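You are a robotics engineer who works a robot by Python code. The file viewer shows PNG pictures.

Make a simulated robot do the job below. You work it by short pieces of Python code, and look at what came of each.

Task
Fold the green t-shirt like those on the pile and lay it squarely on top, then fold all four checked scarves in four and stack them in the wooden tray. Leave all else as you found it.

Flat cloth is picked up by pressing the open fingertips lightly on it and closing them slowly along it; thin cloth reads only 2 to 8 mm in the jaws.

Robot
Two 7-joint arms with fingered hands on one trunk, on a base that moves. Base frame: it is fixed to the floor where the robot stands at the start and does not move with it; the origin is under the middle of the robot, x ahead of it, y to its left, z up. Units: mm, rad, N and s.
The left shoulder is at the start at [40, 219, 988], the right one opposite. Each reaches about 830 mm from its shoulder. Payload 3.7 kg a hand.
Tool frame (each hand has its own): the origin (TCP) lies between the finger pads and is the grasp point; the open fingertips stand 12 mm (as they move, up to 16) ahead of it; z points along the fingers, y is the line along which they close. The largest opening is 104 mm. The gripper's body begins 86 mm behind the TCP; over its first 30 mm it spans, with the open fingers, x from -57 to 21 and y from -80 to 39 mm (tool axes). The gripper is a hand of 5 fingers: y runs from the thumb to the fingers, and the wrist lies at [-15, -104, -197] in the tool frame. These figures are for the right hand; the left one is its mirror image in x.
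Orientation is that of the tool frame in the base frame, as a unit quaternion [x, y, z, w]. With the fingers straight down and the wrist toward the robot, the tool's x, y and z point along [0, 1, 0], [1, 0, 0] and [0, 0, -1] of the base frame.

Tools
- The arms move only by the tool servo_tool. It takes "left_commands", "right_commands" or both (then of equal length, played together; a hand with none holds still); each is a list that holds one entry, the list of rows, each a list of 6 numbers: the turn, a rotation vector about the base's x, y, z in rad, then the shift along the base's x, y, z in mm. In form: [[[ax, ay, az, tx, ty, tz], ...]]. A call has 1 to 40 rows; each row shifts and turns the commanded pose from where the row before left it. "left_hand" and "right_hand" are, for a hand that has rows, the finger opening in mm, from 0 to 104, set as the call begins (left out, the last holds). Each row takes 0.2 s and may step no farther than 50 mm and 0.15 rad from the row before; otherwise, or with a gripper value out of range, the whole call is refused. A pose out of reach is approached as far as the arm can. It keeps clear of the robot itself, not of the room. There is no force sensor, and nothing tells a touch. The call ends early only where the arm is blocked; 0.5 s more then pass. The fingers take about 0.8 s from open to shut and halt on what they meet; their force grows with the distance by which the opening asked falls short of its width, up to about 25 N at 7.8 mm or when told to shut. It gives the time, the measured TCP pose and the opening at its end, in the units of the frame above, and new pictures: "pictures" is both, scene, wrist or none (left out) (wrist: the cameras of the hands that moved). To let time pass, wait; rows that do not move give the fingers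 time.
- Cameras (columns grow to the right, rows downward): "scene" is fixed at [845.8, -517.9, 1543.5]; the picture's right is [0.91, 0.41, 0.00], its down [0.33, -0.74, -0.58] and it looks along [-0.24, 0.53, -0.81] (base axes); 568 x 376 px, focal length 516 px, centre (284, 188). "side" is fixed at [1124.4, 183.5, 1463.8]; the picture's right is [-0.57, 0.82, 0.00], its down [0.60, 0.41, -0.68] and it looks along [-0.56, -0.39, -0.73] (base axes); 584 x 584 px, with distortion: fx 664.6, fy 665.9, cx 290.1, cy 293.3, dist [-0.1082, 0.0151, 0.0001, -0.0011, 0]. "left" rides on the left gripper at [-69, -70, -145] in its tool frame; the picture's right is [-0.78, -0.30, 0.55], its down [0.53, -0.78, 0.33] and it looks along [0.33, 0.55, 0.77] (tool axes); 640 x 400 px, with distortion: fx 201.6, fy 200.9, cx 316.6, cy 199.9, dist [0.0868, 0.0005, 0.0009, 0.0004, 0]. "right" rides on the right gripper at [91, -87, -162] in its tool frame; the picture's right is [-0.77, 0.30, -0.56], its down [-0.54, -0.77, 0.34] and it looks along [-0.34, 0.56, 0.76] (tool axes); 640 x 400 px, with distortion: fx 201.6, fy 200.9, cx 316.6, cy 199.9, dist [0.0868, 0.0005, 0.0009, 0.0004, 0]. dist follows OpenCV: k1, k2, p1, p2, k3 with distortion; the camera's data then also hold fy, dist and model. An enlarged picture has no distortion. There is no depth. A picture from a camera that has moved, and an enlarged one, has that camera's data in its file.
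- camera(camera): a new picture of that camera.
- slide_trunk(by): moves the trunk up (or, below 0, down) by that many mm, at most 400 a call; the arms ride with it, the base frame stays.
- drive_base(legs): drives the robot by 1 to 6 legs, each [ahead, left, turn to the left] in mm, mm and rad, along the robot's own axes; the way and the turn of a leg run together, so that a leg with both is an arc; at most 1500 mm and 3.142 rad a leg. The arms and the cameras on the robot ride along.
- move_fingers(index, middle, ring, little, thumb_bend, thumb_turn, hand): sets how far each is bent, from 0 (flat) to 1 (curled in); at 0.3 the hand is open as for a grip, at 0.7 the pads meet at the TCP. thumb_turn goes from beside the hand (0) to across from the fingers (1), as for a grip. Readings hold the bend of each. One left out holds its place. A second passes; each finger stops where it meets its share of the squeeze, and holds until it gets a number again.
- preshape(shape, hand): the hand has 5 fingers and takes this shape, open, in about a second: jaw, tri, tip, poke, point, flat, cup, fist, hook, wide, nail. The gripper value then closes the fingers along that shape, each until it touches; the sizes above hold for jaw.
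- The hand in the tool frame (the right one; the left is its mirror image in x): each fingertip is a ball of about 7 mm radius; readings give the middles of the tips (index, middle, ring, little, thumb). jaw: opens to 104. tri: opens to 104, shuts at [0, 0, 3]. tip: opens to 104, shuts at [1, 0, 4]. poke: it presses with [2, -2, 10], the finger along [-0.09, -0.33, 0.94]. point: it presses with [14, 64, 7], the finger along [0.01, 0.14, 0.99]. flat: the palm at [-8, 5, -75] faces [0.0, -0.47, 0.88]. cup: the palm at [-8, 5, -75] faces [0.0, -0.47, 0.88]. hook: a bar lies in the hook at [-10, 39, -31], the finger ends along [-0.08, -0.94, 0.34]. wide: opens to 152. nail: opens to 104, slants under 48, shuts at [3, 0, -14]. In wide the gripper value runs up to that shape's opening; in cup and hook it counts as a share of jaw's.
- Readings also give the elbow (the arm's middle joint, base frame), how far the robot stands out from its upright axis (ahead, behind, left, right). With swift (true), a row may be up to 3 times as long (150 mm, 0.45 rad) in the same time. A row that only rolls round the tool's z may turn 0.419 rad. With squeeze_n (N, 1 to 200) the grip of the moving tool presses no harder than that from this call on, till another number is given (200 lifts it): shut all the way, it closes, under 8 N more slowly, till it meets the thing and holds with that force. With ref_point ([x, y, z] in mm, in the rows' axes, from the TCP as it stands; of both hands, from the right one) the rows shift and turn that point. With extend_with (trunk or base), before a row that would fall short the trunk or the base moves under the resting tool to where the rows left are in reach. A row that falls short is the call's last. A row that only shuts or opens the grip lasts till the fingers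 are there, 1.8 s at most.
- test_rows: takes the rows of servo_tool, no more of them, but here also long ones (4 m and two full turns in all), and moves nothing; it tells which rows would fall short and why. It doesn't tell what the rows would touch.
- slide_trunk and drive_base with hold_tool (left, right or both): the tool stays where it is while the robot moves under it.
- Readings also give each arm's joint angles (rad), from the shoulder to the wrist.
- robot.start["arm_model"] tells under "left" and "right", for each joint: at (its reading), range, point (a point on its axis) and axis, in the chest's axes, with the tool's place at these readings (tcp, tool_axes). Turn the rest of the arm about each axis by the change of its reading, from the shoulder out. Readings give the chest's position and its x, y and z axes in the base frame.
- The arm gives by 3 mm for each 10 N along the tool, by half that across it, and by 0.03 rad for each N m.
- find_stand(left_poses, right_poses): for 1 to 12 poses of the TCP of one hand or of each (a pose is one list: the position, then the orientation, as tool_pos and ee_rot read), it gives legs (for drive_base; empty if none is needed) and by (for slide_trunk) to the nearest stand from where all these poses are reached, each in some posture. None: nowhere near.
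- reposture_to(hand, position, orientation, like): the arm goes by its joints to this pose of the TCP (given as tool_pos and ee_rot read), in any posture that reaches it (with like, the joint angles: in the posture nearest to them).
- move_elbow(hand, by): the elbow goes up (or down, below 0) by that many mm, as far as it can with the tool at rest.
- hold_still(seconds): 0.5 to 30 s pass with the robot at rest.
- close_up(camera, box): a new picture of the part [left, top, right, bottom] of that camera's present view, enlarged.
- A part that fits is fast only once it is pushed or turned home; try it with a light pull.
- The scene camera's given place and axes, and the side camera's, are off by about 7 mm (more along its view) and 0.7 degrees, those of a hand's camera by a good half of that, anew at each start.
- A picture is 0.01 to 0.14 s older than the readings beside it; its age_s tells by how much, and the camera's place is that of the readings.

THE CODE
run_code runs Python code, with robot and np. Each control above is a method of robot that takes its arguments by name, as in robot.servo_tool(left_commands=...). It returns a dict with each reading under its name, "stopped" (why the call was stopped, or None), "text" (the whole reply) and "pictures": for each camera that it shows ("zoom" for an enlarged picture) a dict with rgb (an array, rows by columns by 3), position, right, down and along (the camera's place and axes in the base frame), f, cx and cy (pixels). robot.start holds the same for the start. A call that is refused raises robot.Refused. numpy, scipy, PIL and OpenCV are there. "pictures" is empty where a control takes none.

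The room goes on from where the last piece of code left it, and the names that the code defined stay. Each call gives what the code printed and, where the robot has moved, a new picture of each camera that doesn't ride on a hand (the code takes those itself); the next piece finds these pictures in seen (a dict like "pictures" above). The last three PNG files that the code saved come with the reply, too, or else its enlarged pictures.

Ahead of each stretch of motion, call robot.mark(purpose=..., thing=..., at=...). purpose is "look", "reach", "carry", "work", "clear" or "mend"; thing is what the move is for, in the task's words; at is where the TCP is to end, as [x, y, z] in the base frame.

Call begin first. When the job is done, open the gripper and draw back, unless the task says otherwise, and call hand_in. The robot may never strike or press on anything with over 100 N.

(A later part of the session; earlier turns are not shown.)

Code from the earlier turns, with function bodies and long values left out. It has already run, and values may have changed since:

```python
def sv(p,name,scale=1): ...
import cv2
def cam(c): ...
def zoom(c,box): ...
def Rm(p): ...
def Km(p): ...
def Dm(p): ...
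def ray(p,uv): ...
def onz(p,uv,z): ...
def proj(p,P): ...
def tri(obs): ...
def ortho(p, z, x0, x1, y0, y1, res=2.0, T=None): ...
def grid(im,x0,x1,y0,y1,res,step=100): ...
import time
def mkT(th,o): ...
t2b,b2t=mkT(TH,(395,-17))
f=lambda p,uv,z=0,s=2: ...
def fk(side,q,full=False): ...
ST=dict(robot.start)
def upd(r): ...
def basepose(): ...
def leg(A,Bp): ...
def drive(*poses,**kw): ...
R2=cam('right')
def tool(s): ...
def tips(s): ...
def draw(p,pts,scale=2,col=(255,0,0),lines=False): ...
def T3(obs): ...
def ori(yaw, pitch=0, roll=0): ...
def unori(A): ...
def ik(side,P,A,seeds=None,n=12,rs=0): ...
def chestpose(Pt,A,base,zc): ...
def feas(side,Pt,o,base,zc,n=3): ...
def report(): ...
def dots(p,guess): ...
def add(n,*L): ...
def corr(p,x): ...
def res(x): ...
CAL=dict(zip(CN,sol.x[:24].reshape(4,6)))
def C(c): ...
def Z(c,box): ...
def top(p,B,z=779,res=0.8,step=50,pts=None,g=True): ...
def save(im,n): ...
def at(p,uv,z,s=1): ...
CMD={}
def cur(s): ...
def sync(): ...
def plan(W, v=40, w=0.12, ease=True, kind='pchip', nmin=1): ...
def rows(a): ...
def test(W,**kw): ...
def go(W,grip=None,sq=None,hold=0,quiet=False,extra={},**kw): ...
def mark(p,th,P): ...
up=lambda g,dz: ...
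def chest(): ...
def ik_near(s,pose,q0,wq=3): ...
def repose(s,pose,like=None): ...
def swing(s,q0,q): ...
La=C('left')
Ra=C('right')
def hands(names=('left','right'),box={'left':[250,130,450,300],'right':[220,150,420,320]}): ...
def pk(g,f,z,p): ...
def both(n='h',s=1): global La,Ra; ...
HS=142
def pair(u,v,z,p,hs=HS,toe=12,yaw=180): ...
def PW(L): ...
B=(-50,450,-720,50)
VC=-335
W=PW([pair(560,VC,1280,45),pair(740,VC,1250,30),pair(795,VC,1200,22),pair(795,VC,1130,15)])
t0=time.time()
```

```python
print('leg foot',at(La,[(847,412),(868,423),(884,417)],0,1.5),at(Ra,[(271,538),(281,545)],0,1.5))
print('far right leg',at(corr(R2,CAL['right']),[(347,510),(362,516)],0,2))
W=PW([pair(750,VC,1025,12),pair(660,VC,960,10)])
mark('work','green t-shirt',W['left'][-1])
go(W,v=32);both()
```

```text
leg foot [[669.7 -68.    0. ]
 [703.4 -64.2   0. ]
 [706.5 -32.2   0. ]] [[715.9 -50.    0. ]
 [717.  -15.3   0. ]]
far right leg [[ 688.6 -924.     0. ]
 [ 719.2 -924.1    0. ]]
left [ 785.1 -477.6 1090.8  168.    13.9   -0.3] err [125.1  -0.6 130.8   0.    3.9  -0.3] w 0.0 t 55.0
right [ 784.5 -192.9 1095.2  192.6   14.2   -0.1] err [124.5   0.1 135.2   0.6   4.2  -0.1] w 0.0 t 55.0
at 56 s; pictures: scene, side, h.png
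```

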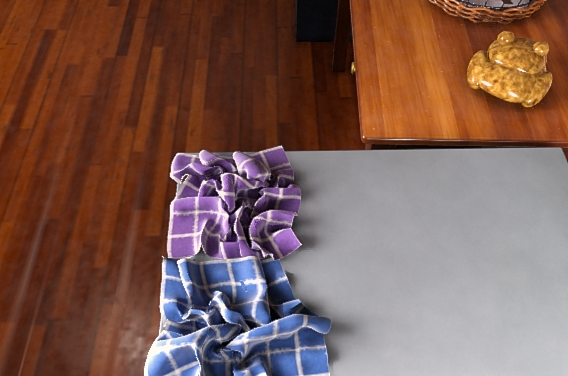

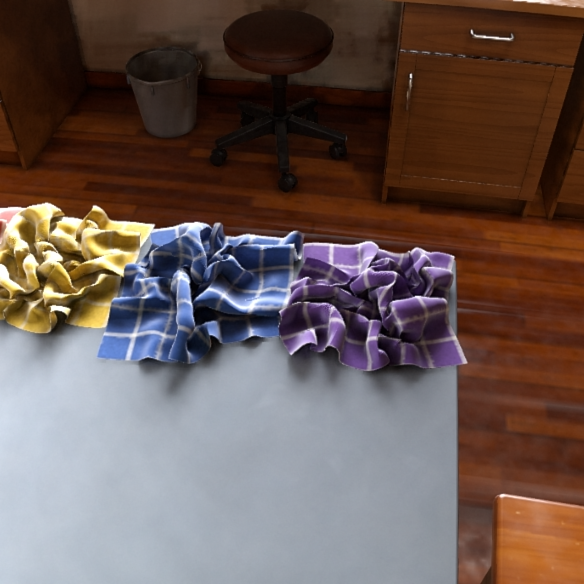

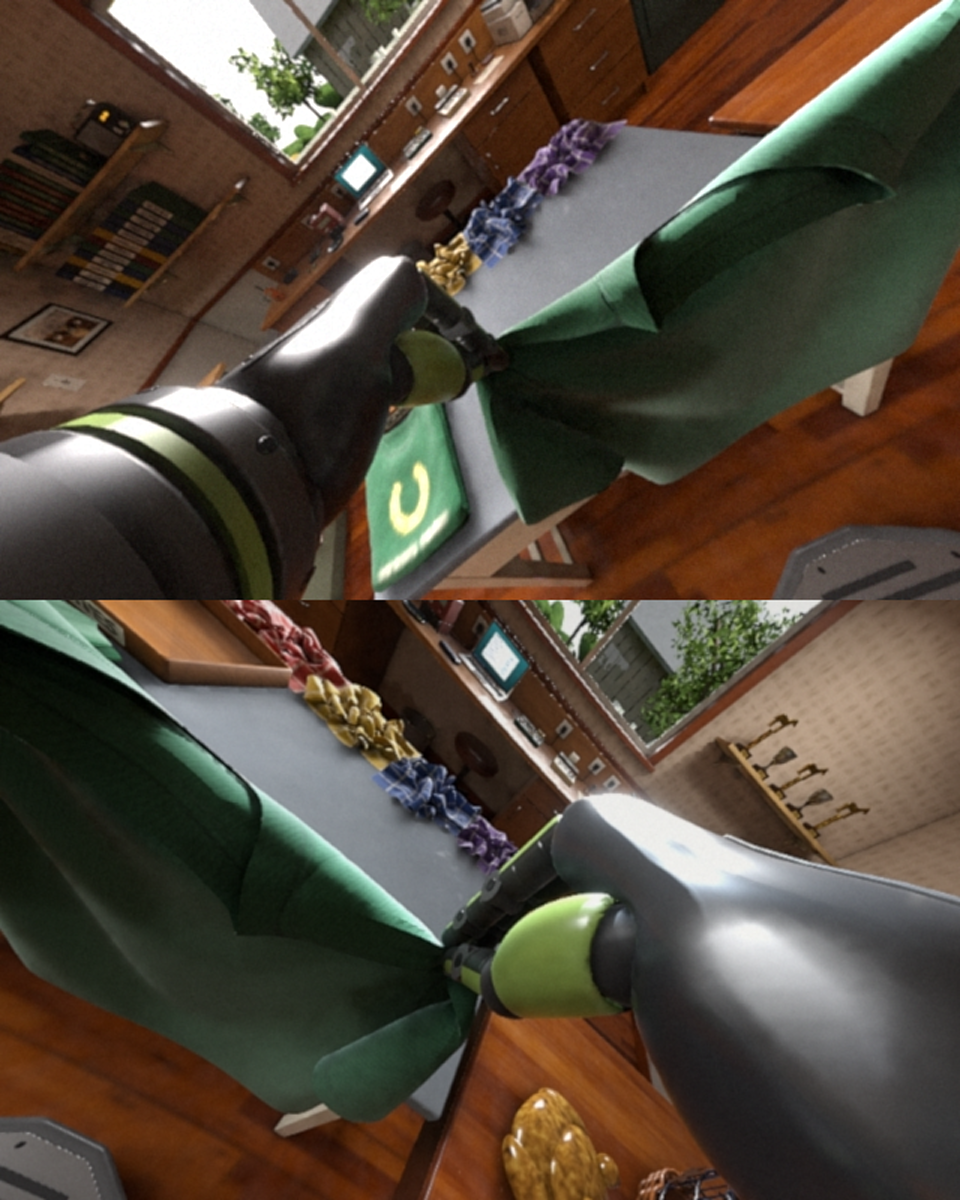

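```python
report();sync()
_go=go
def go(W,**kw):
    global LAST
    LAST=_go(W,**kw)
    bad=[s for s in W if np.linalg.norm((cur(s)-CMD[s])[:3])>14]
    ln=[l for l in LAST['text'].split('\n') if 'short' in l or 'block' in l]
    if bad or ln:
        print('!!',ln);sync();raise RuntimeError('fell short')
    return LAST
def ok(W,**kw):
    pl=plan(W,**kw);a={s+'_commands':[rows(x)[:40]] for s,x in pl.items()}
    t=robot.test_rows(**a)['text'];good=t.startswith('every row is in reach')
    if not good: print(t[:700])
    return good
def run(W,**kw):
    pk_={k:kw[k] for k in('v','w','ease','kind','nmin') if k in kw}
    if not ok(W,**pk_): raise RuntimeError('not in reach')
    return go(W,**kw)
W=PW([pair(740,VC,1050,12),pair(660,VC,970,10)])
print(ok(W,v=32))
```

```text
left [ 785.1 -477.6 1090.8] [168.   13.9  -0.3] w 0.0 q [2.03, 0.86, -1.12, 2.51, 1.51, -1.7, 1.46] elbow [ 872. -805. 1192.]
right [ 784.5 -192.9 1095.2] [192.6  14.2  -0.1] w 0.0 q [1.92, 1.04, -0.99, 2.51, 1.54, -1.66, 1.24] elbow [ 919.  128. 1157.]
base [1111.7 -359.2  179.2] chest z 1086.2 t 55.0
True
at 58 s; pictures: scene, side
```

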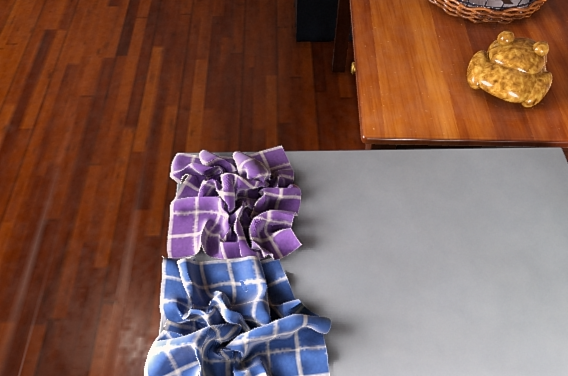

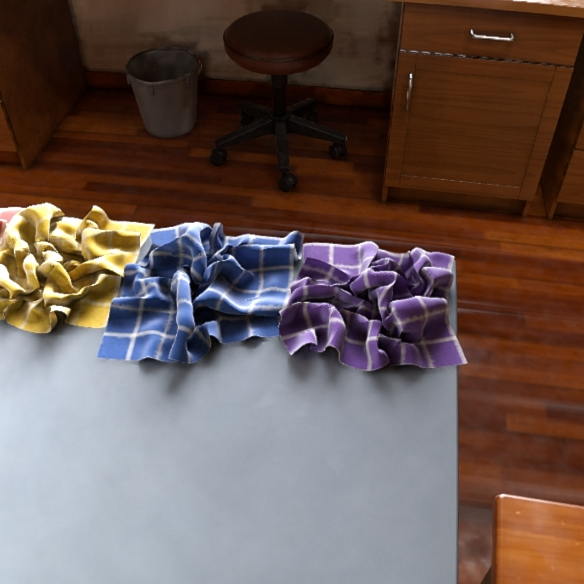

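```python
mark('work','green t-shirt',(555,VC-HS,970))
go(W,v=32)
b=basepose()
drive((1007,b[1],b[2]));sync();report();both()
```

```text
left [ 660.  -476.6  969.   168.    10.     0.1] err [ 0.   0.4 -1.  -0.   0.   0.1] w 0.0 t 59.6
right [ 659.6 -193.   969.7  191.7    9.7    0.2] err [-0.4 -0.  -0.3 -0.3 -0.3  0.2] w 0.0 t 59.6
base [1005.4 -359.5  179.2] t 61.6
left [ 553.9 -476.7  968.5] [168.    9.9   0.1] w 0.0 q [1.66, 0.87, -1.43, 2.29, 0.97, -1.41, 1.25] elbow [ 743. -805. 1108.]
right [ 554.2 -193.2  968.4] [191.8   9.5   0.3] w 0.0 q [1.54, 1.0, -1.29, 2.29, 1.01, -1.37, 1.09] elbow [ 785.  119. 1086.]
base [1005.4 -359.5  179.2] chest z 1086.0 t 61.6
at 63 s; pictures: scene, side, h.png
```

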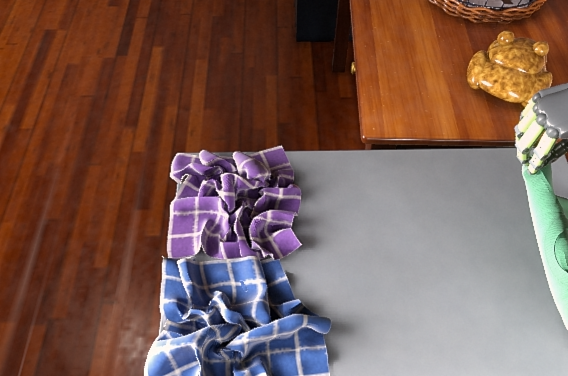

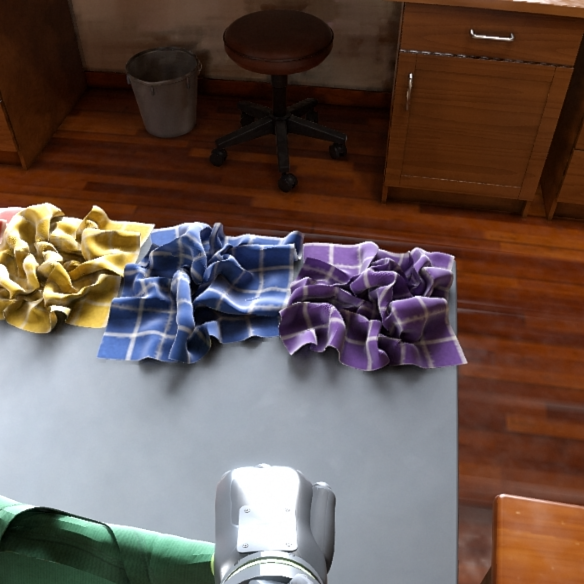

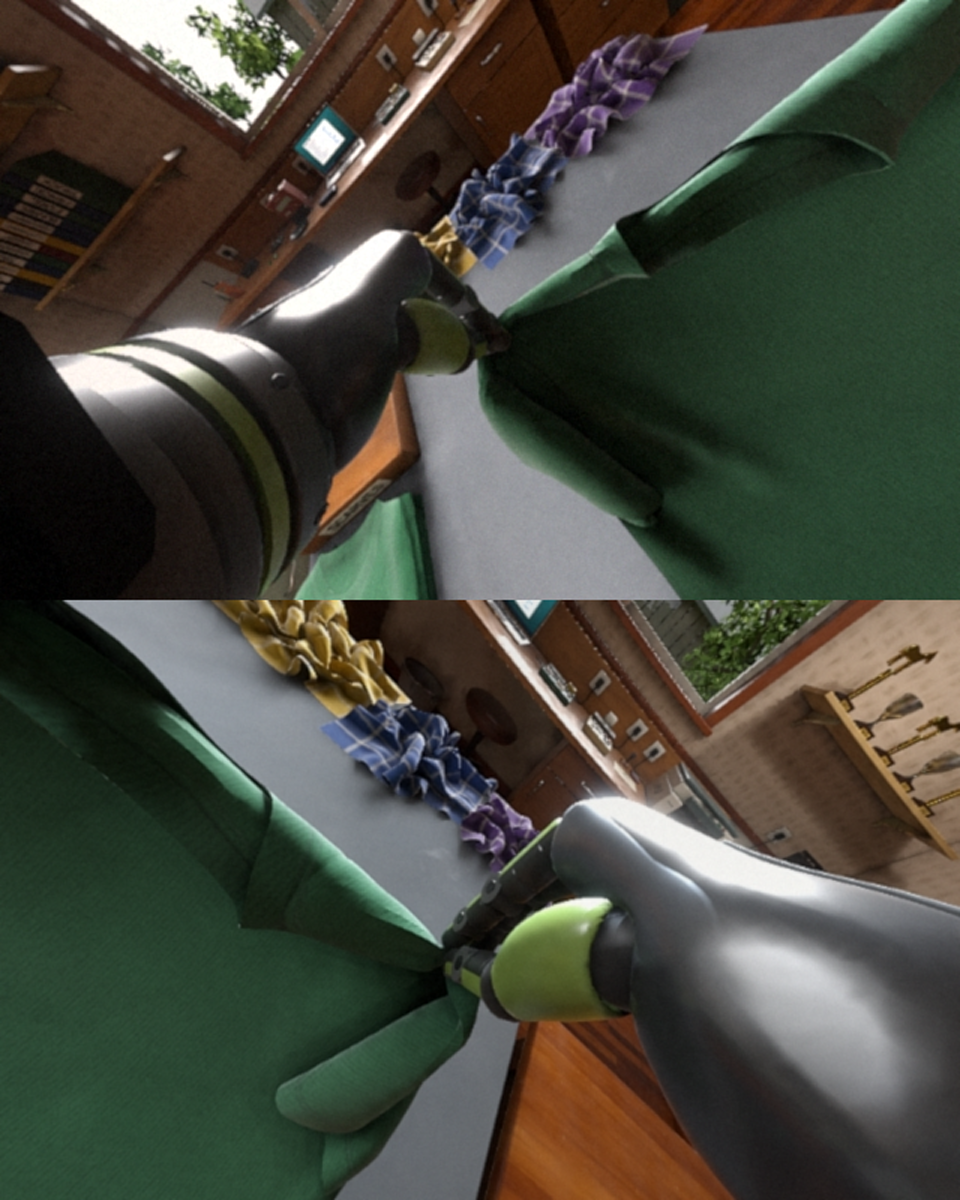

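```python
W=PW([pair(450,VC,880,5),pair(362,VC,803,0)])
mark('work','green t-shirt',W['left'][-1])
run(W,v=28);both()
B=(200,820,-720,50)
save(top(C('scene'),B),'a');save(top(C('side'),B),'b')
```

```text
left [ 363.3 -476.5  803.3  168.1   -0.1    0.1] err [ 1.3  0.5  0.3  0.1 -0.1  0.1] w 0.0 t 66.2
right [ 363.1 -194.1  803.3  192.1    0.1   -0.2] err [ 1.1 -1.1  0.3  0.1  0.1 -0.2] w 0.0 t 66.2
at 67 s; pictures: scene, side, h.png, a.png, b.png
```

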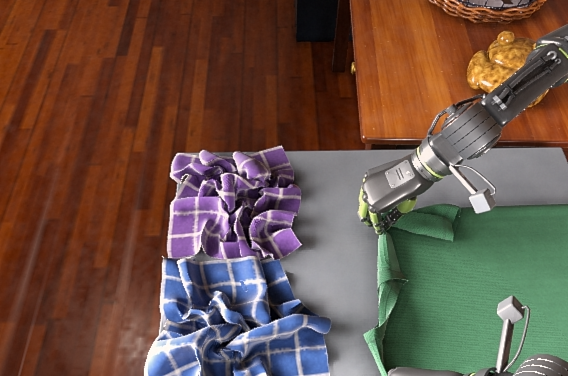

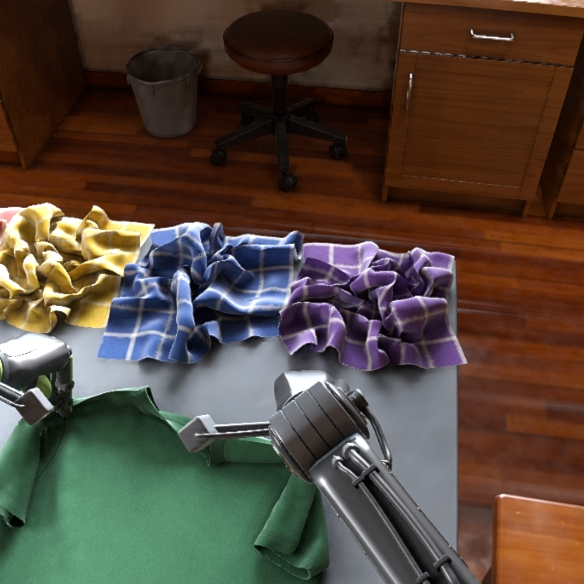

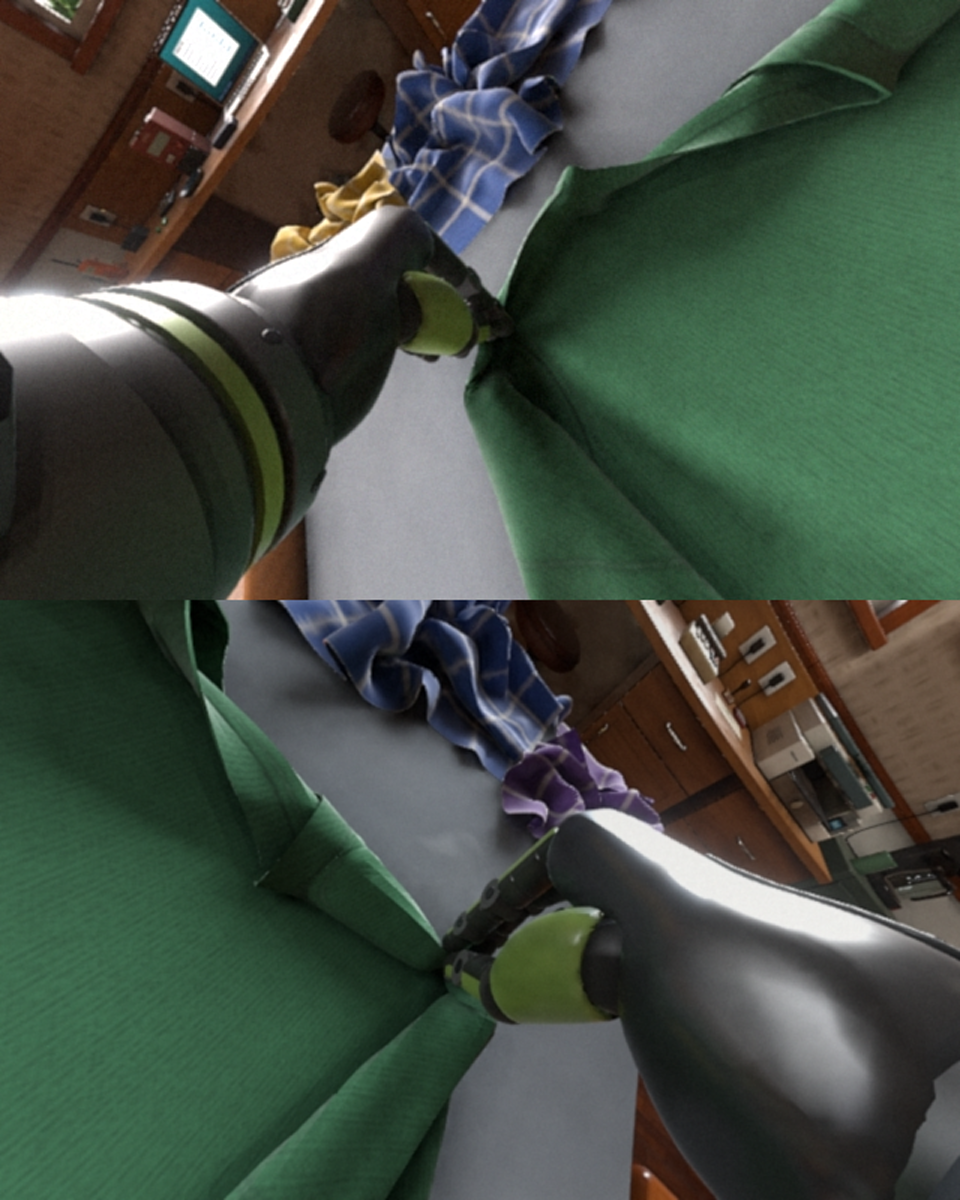

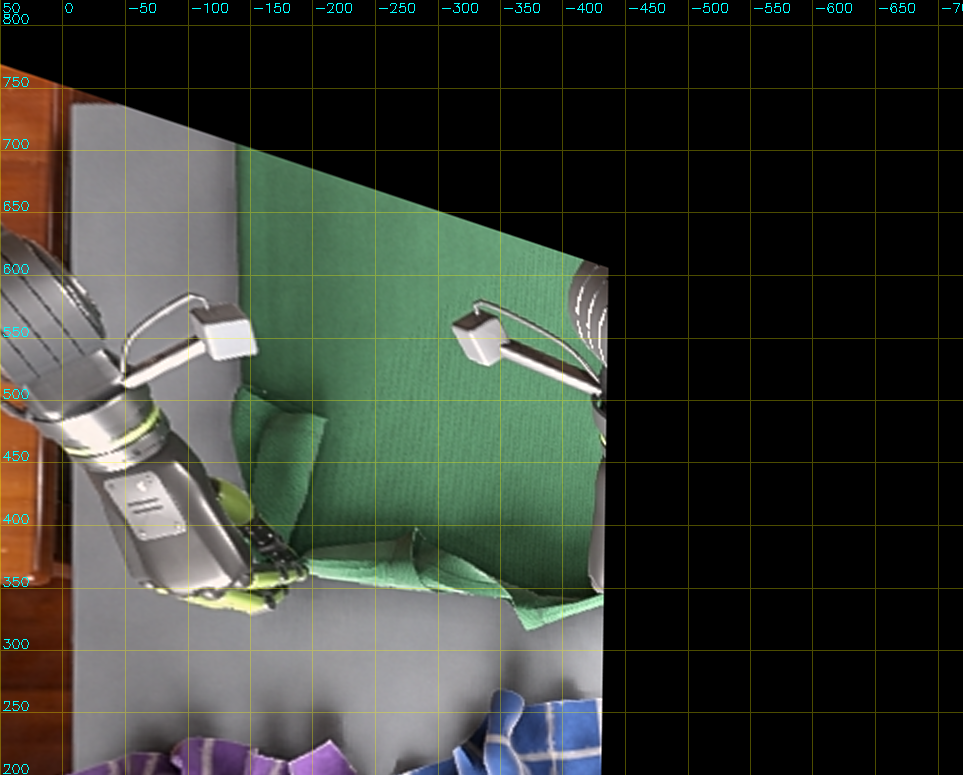

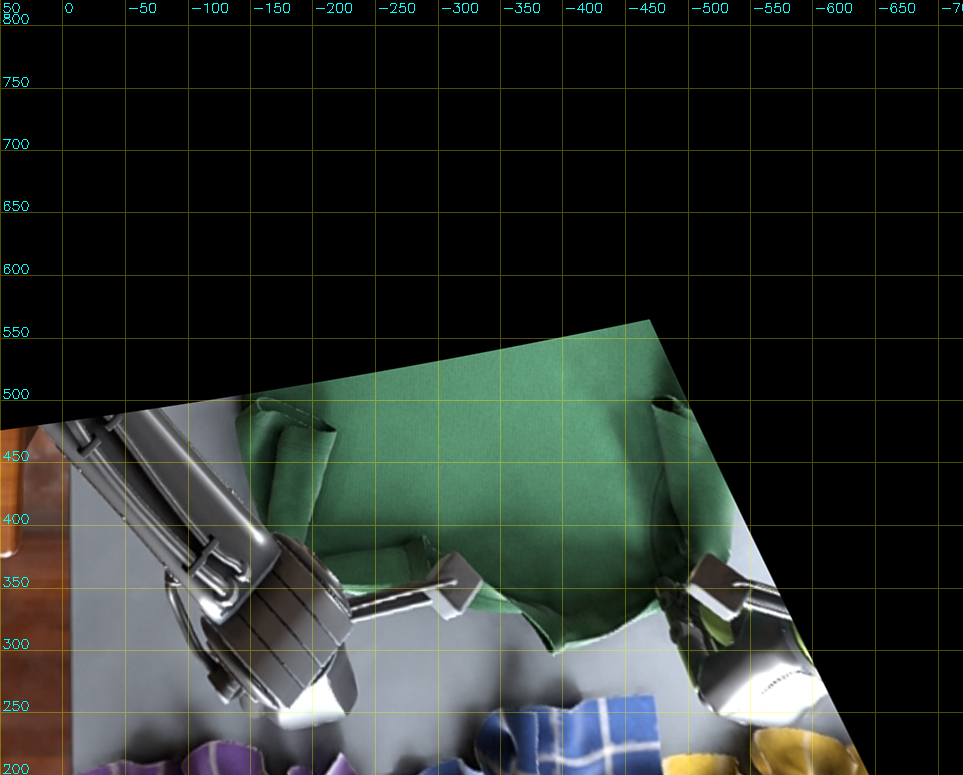

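```python
W=PW([pair(344,VC,799,-14,hs=144)])
mark('work','green t-shirt',W['left'][-1])
run(W,v=12)
W=PW([pair(341,VC,802,-14,hs=144)])
mark('clear','green t-shirt',W['left'][-1])
run(W,grip=36,hold=2)
B=(200,820,-720,50)
both();save(top(C('scene'),B),'a');save(top(C('side'),B),'b')
```

```text
left [ 345.5 -479.9  799.2  168.   -14.     0.2] err [ 1.5 -0.9  0.2 -0.  -0.   0.2] w 0.0 t 68.8
right [ 345.8 -191.8  800.2  192.   -13.8   -0.1] err [ 1.8 -0.8  1.2  0.   0.2 -0.1] w 0.0 t 68.8
left [ 343.  -479.9  802.   168.   -14.     0.2] err [ 2.  -0.9  0.  -0.  -0.   0.2] w 36.5 t 70.2
right [ 342.6 -191.4  802.4  192.1  -13.8   -0.2] err [ 1.6 -0.4  0.4  0.1  0.2 -0.2] w 37.6 t 70.2
at 70 s; pictures: scene, side, h.png, a.png, b.png
```

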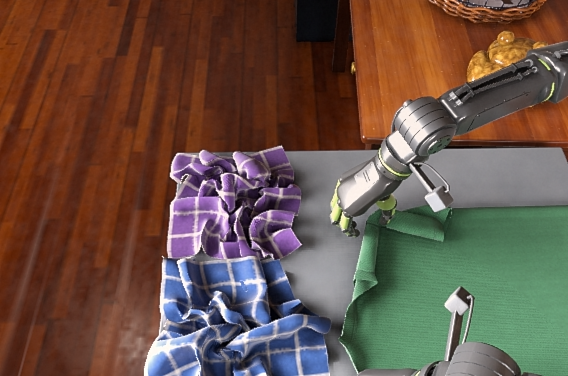

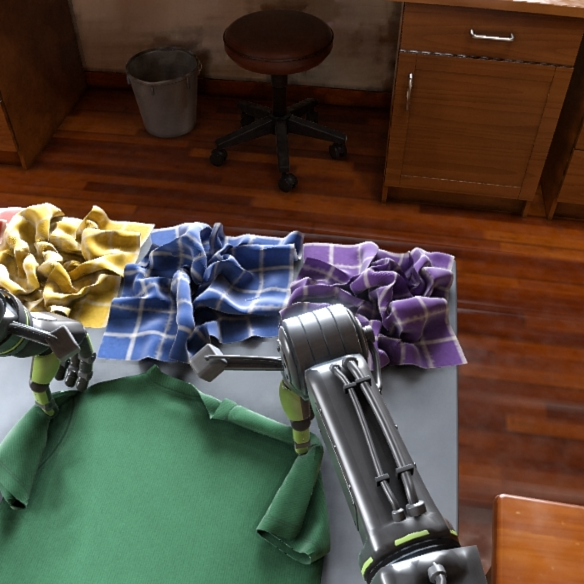

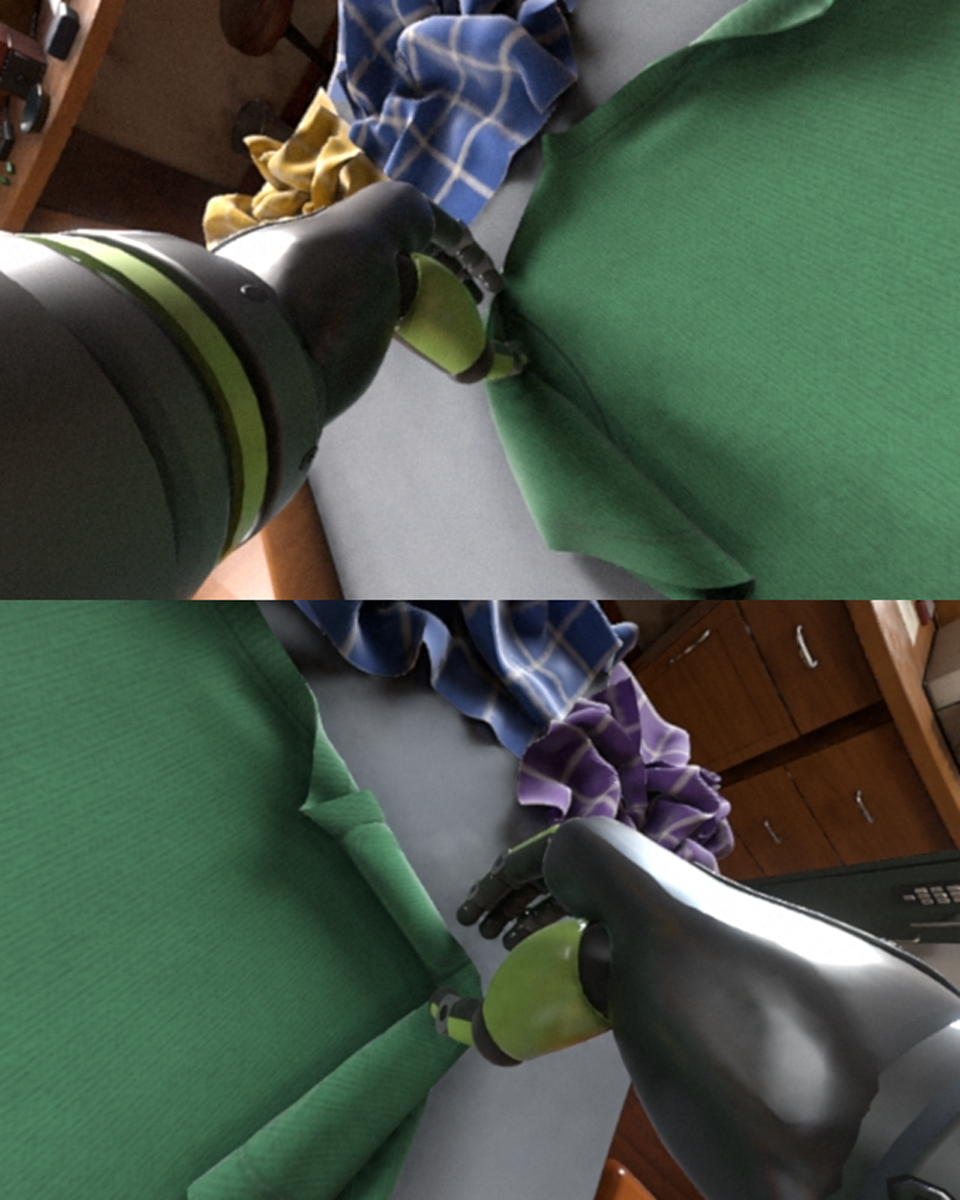

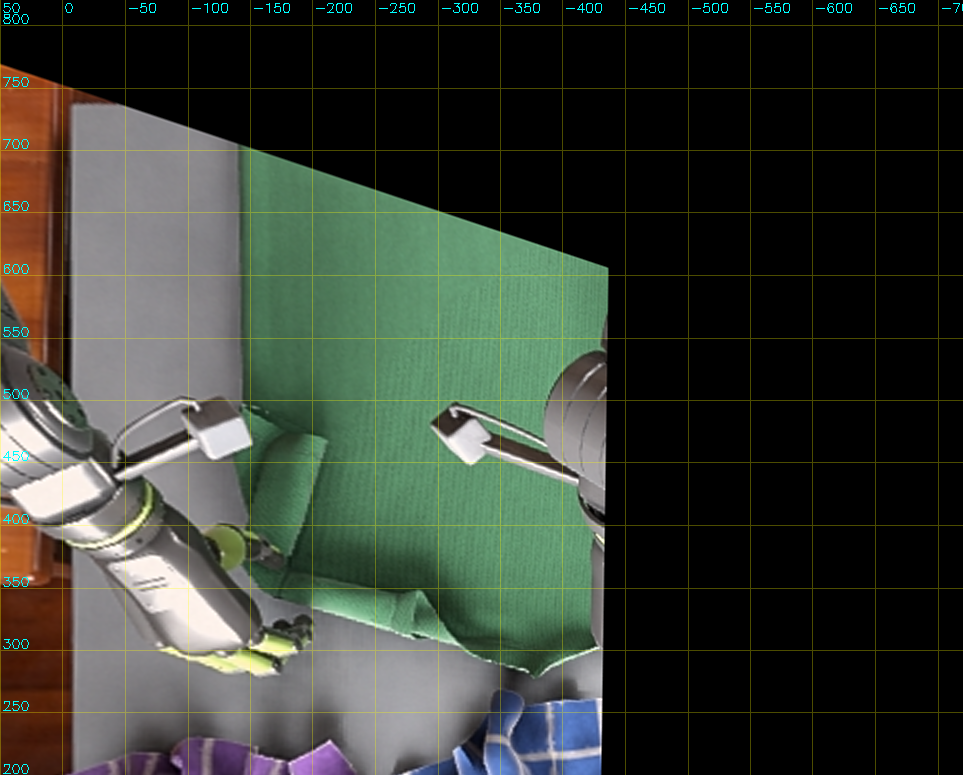

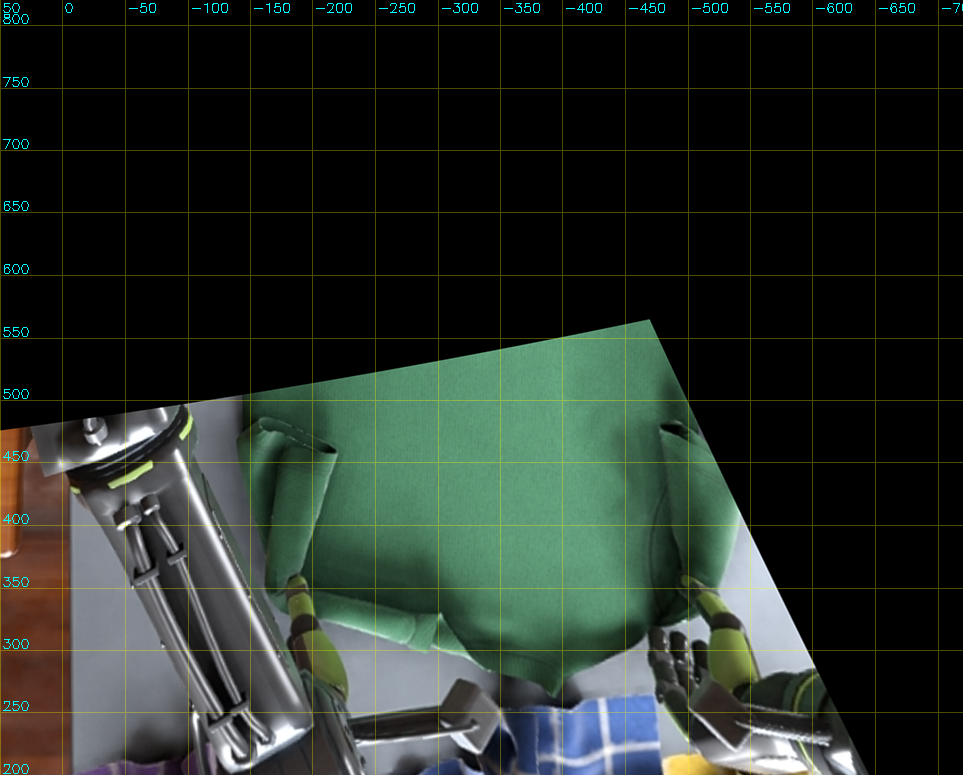

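```python
W=PW([pair(345,VC,835,-12,hs=146),pair(480,VC,900,-5,hs=165,toe=15)])
mark('reach','green t-shirt',W['right'][-1])
run(W,v=40)
La=C('left');Ra=C('right')
B=(200,820,-720,50)
save(top(La,B),'a');save(top(Ra,B),'b');save(top(C('side'),B),'c')
```

```text
left [ 481.7 -501.2  900.9  165.2   -4.8    0.2] err [ 1.7 -1.2  0.9  0.2  0.2  0.2] w 37.4 t 72.1
right [ 482.1 -170.3  900.9  195.    -4.8   -0.1] err [ 2.1 -0.3  0.9 -0.   0.2 -0.1] w 37.6 t 72.1
at 72 s; pictures: scene, side, a.png, b.png, c.png
```

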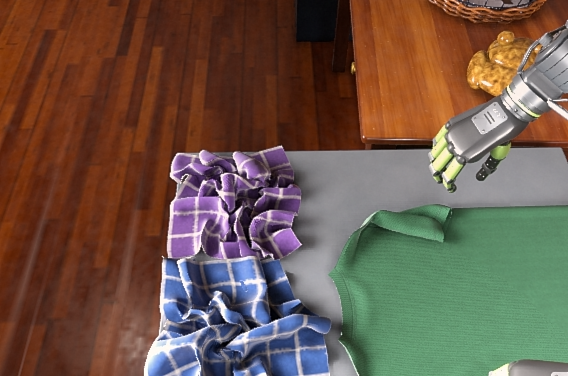

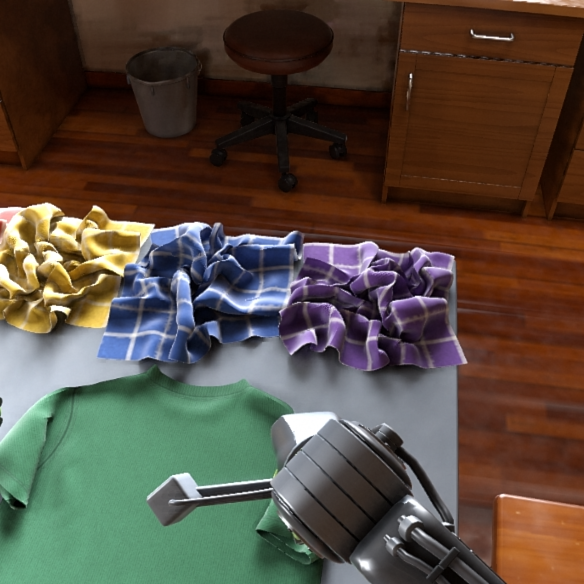

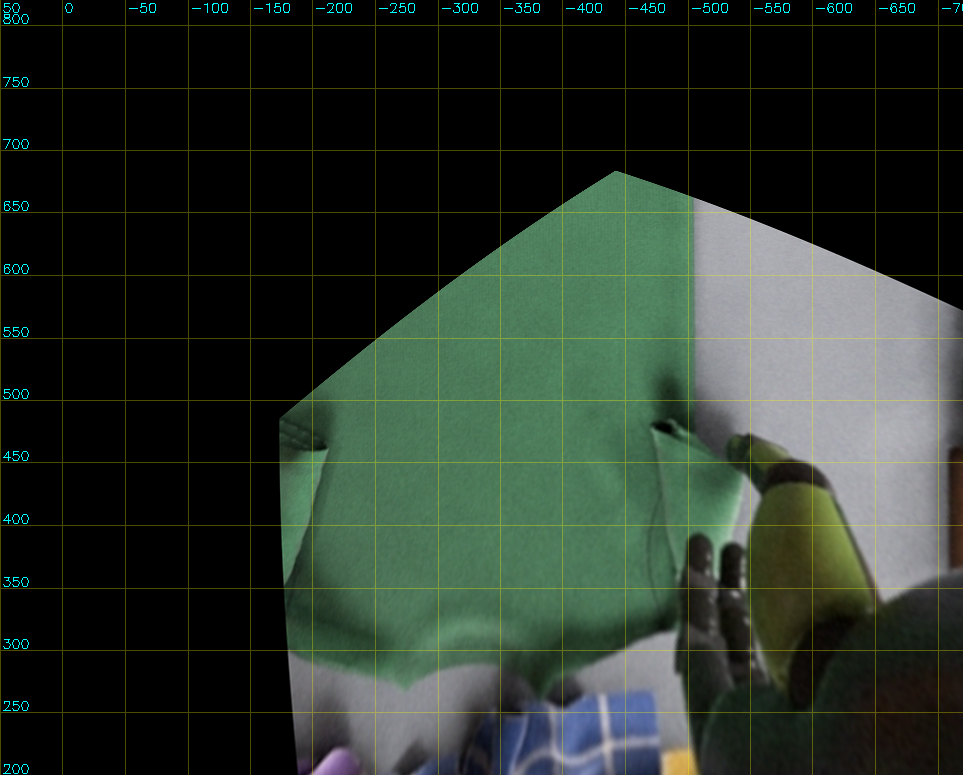

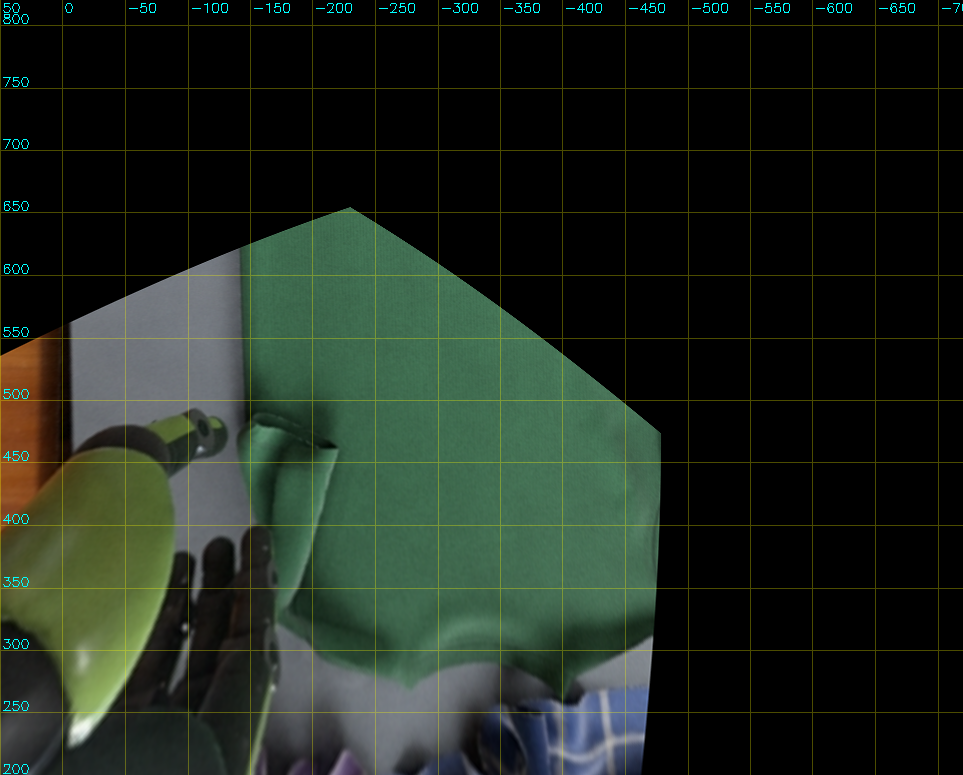

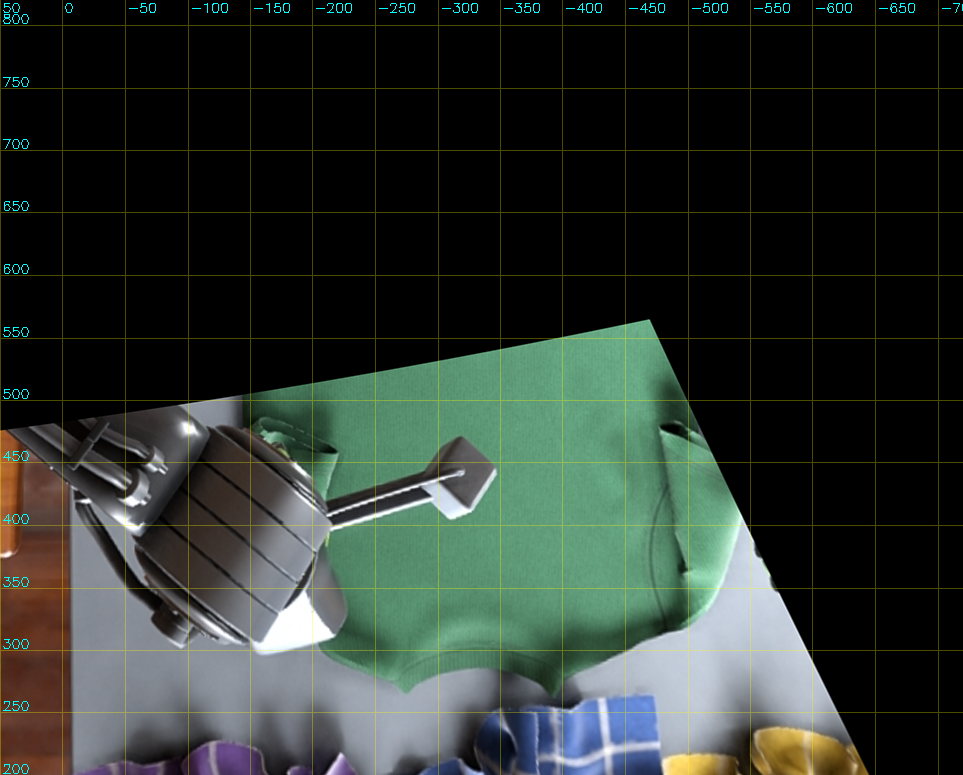

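```python
def boxat(p,P,h):
    uv=proj(p,t2b(np.array(P,float)))[0];H,Wd=np.asarray(p['rgb']).shape[:2]
    x=np.clip(uv[0],h,Wd-h);y=np.clip(uv[1],h,H-h);return [float(x-h),float(y-h),float(x+h),float(y+h)]
def ZA(c,P,h): return Z(c,boxat(C(c),P,h))
def crop(p,w=560):
    im=np.asarray(p['rgb']).astype(np.uint8);return im
def sheet(ps,n):
    Hh=max(p['rgb'].shape[0] for p in ps);ims=[np.pad(np.asarray(p['rgb']).astype(np.uint8),((0,Hh-p['rgb'].shape[0]),(0,0),(0,0))) for p in ps]
    save(np.hstack(ims),n);print(n,'offsets',np.cumsum([0]+[i.shape[1] for i in ims])[:-1])
A1=[ZA('scene',(420,-190,790),45),ZA('right',(420,-190,790),70),ZA('left',(420,-190,790),50)]
A2=[ZA('side',(420,-500,790),65),ZA('left',(420,-500,790),70)]
sheet(A1,'a');sheet(A2,'b')
```

```text
a offsets [   0  568 1208]
b offsets [  0 584]
at 72 s; pictures: a.png, b.png
```

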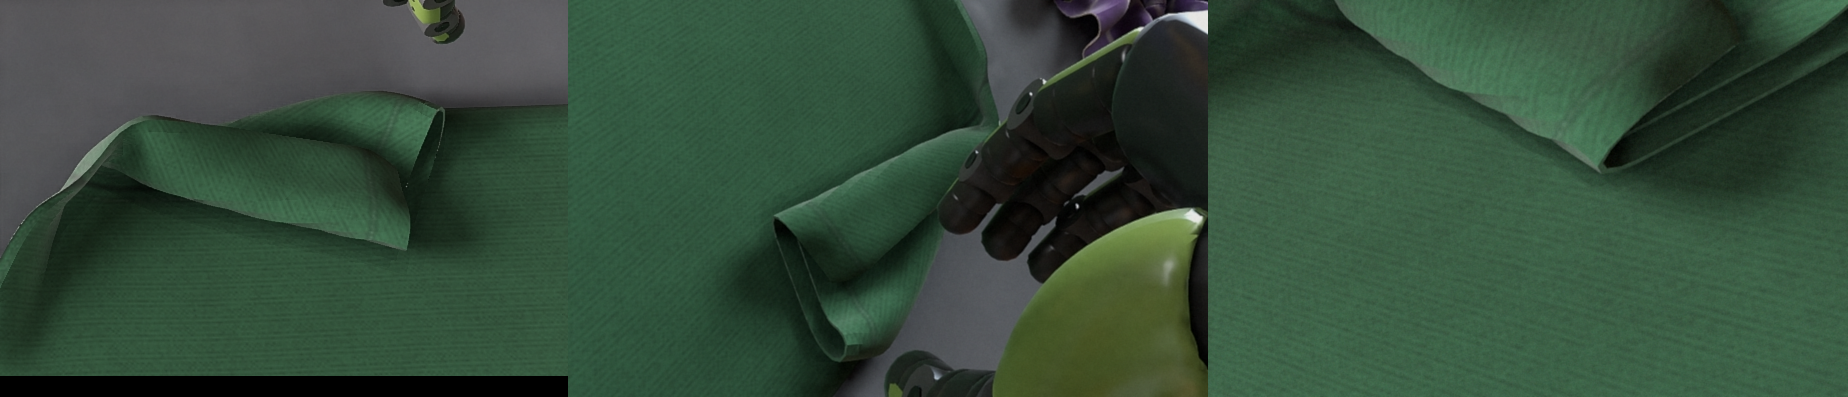

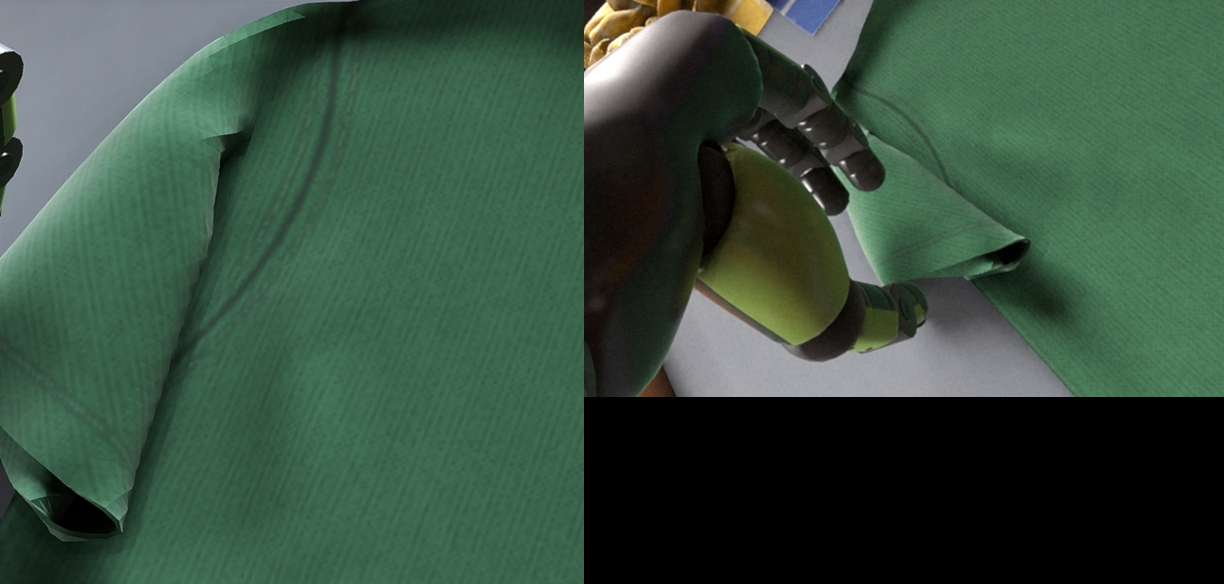

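```python
def TT(*obs):
    X,e=tri([(p,np.array(uv,float)) for p,uv in obs]);return b2t(X).round(1),e
print('R cuff top corner',TT((A1[0],(407,248)),(A1[1],(775-568,216)),(A1[2],(1603-1208,171))))
print('R cuff ridge',TT((A1[0],(408,195)),(A1[1],(830-568,279))))
print('R cuff outer roll',TT((A1[0],(441,109)),(A1[1],(840-568,360))))
print('R shoulder kink',TT((A1[0],(104,165)),(A1[1],(985-568,125))))
print('L cuff corner',TT((A2[0],(122,531)),(A2[1],(1028-584,241))))
print('L kink',TT((A2[0],(222,140)),(A2[1],(868-584,133))))
def epi(p,uv,zs): return [at(p,uv,z)[0].round().tolist() for z in zs]
print('L cuff outer',epi(A2[1],(886-584,282),(780,790,800,810)))
print('L cuff mid (side)',epi(A2[0],(0,428),(780,790,800,810)))
print('L cuff mid (left)',epi(A2[1],(940-584,270),(780,790,800,810)))
```

```text
R cuff top corner (array([ 465.4, -219. ,  788.1]), [1.3, 0.9, 1.4])
R cuff ridge (array([ 469.6, -186.4,  785.6]), [5.0, 5.0])
R cuff outer roll (array([ 490.8, -155.6,  793.7]), [0.7, 0.7])
R shoulder kink (array([ 346.5, -180. ,  795.3]), [1.0, 1.0])
L cuff corner (array([ 484.1, -469.9,  790.5]), [0.3, 0.3])
L kink (array([ 375.1, -489.5,  796.6]), [0.1, 0.1])
L cuff outer [[442.0, -542.0, 780.0], [447.0, -539.0, 790.0], [451.0, -536.0, 800.0], [456.0, -533.0, 810.0]]
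L cuff mid (side) [[458.0, -519.0, 780.0], [463.0, -514.0, 790.0], [467.0, -508.0, 800.0], [471.0, -502.0, 810.0]]
L cuff mid (left) [[459.0, -514.0, 780.0], [463.0, -512.0, 790.0], [467.0, -510.0, 800.0], [471.0, -508.0, 810.0]]
at 72 s; pictures: none, as the robot has not moved
```

```python
G=np.array([454,-199,794,245,0,0.])
mark('reach','green t-shirt',G)
run({'right':[up(G,45),G],'left':[(462,-535,895,120,0,0),(458,-540,890,110,0,0)]},grip=42,v=35)
run({'right':[G]},grip=0,sq=7,hold=4)
print(ST['right_fingertips'])
sheet([ZA('scene',(440,-190,790),45),ZA('right',G[:3],70)],'a')
```

```text
right [ 456.  -200.1  794.8  244.7   -0.     0.1] err [ 2.  -1.1  0.8 -0.3 -0.   0.1] w 42.0 t 75.3
left [ 459.9 -540.9  890.2  110.     0.    -0.3] err [ 1.9 -0.9  0.2 -0.   0.  -0.3] w 42.0 t 75.3
right [ 455.9 -200.1  795.3  244.6   -0.     0.1] err [ 1.9 -1.1  1.3 -0.4 -0.   0.1] w 0.0 t 77.1
[[6.5, 8.6, 4.5], [-10.6, 9.0, 4.1], [-28.2, 3.6, 0.7], [-43.2, 3.9, -12.0], [0.0, -10.0, 3.8]]
a offsets [  0 568]
at 78 s; pictures: scene, side, a.png
```

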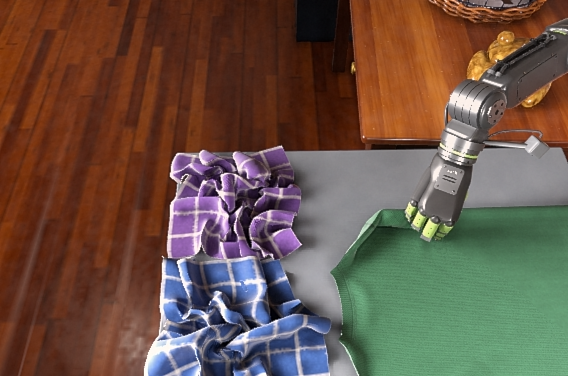

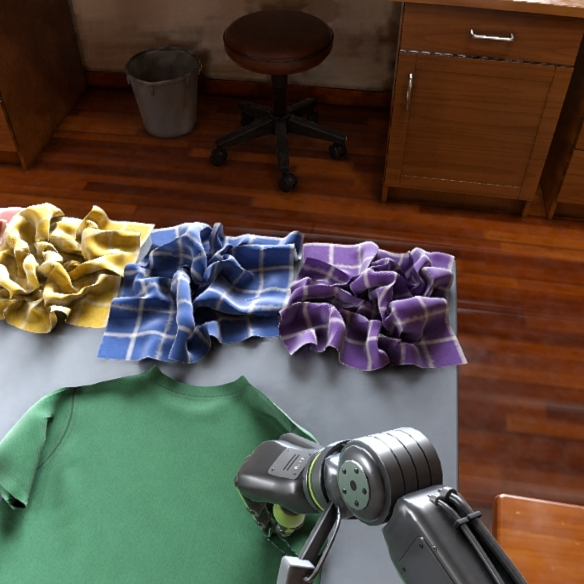

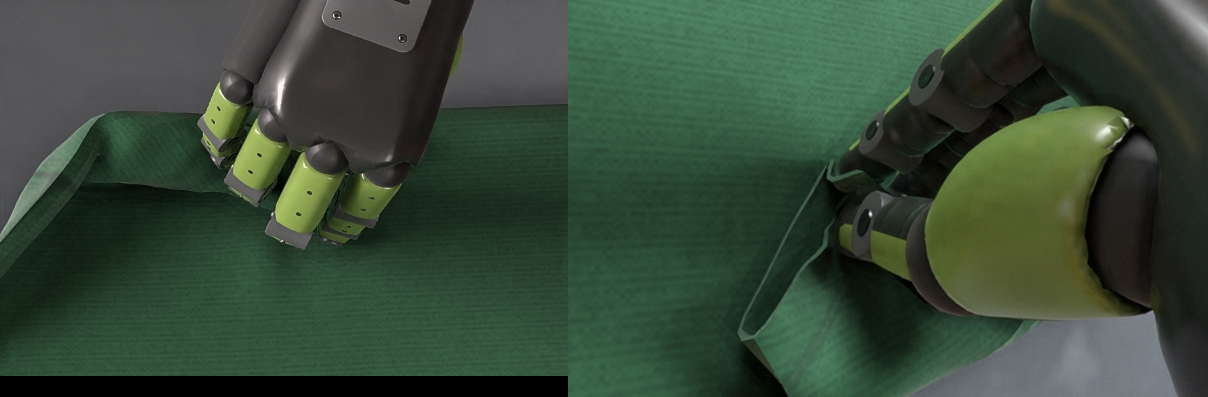

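```python
mark('work','green t-shirt',(403,-368,805))
run({'right':[(450,-215,828,240,0,0),(425,-300,845,218,0,0),(405,-362,815,203,0,0)]},sq=10,v=28)
B=(200,820,-720,50)
La=C('left');Ra=C('right')
save(top(C('scene'),B),'a');save(top(C('side'),B),'b');sv(Ra,'c.png',1.5)
```

```text
right [ 406.8 -363.4  815.8  202.9    0.2   -0.2] err [ 1.8 -1.4  0.8 -0.1  0.2 -0.2] w 0.0 t 80.5
at 81 s; pictures: scene, side, a.png, b.png, c.png
```

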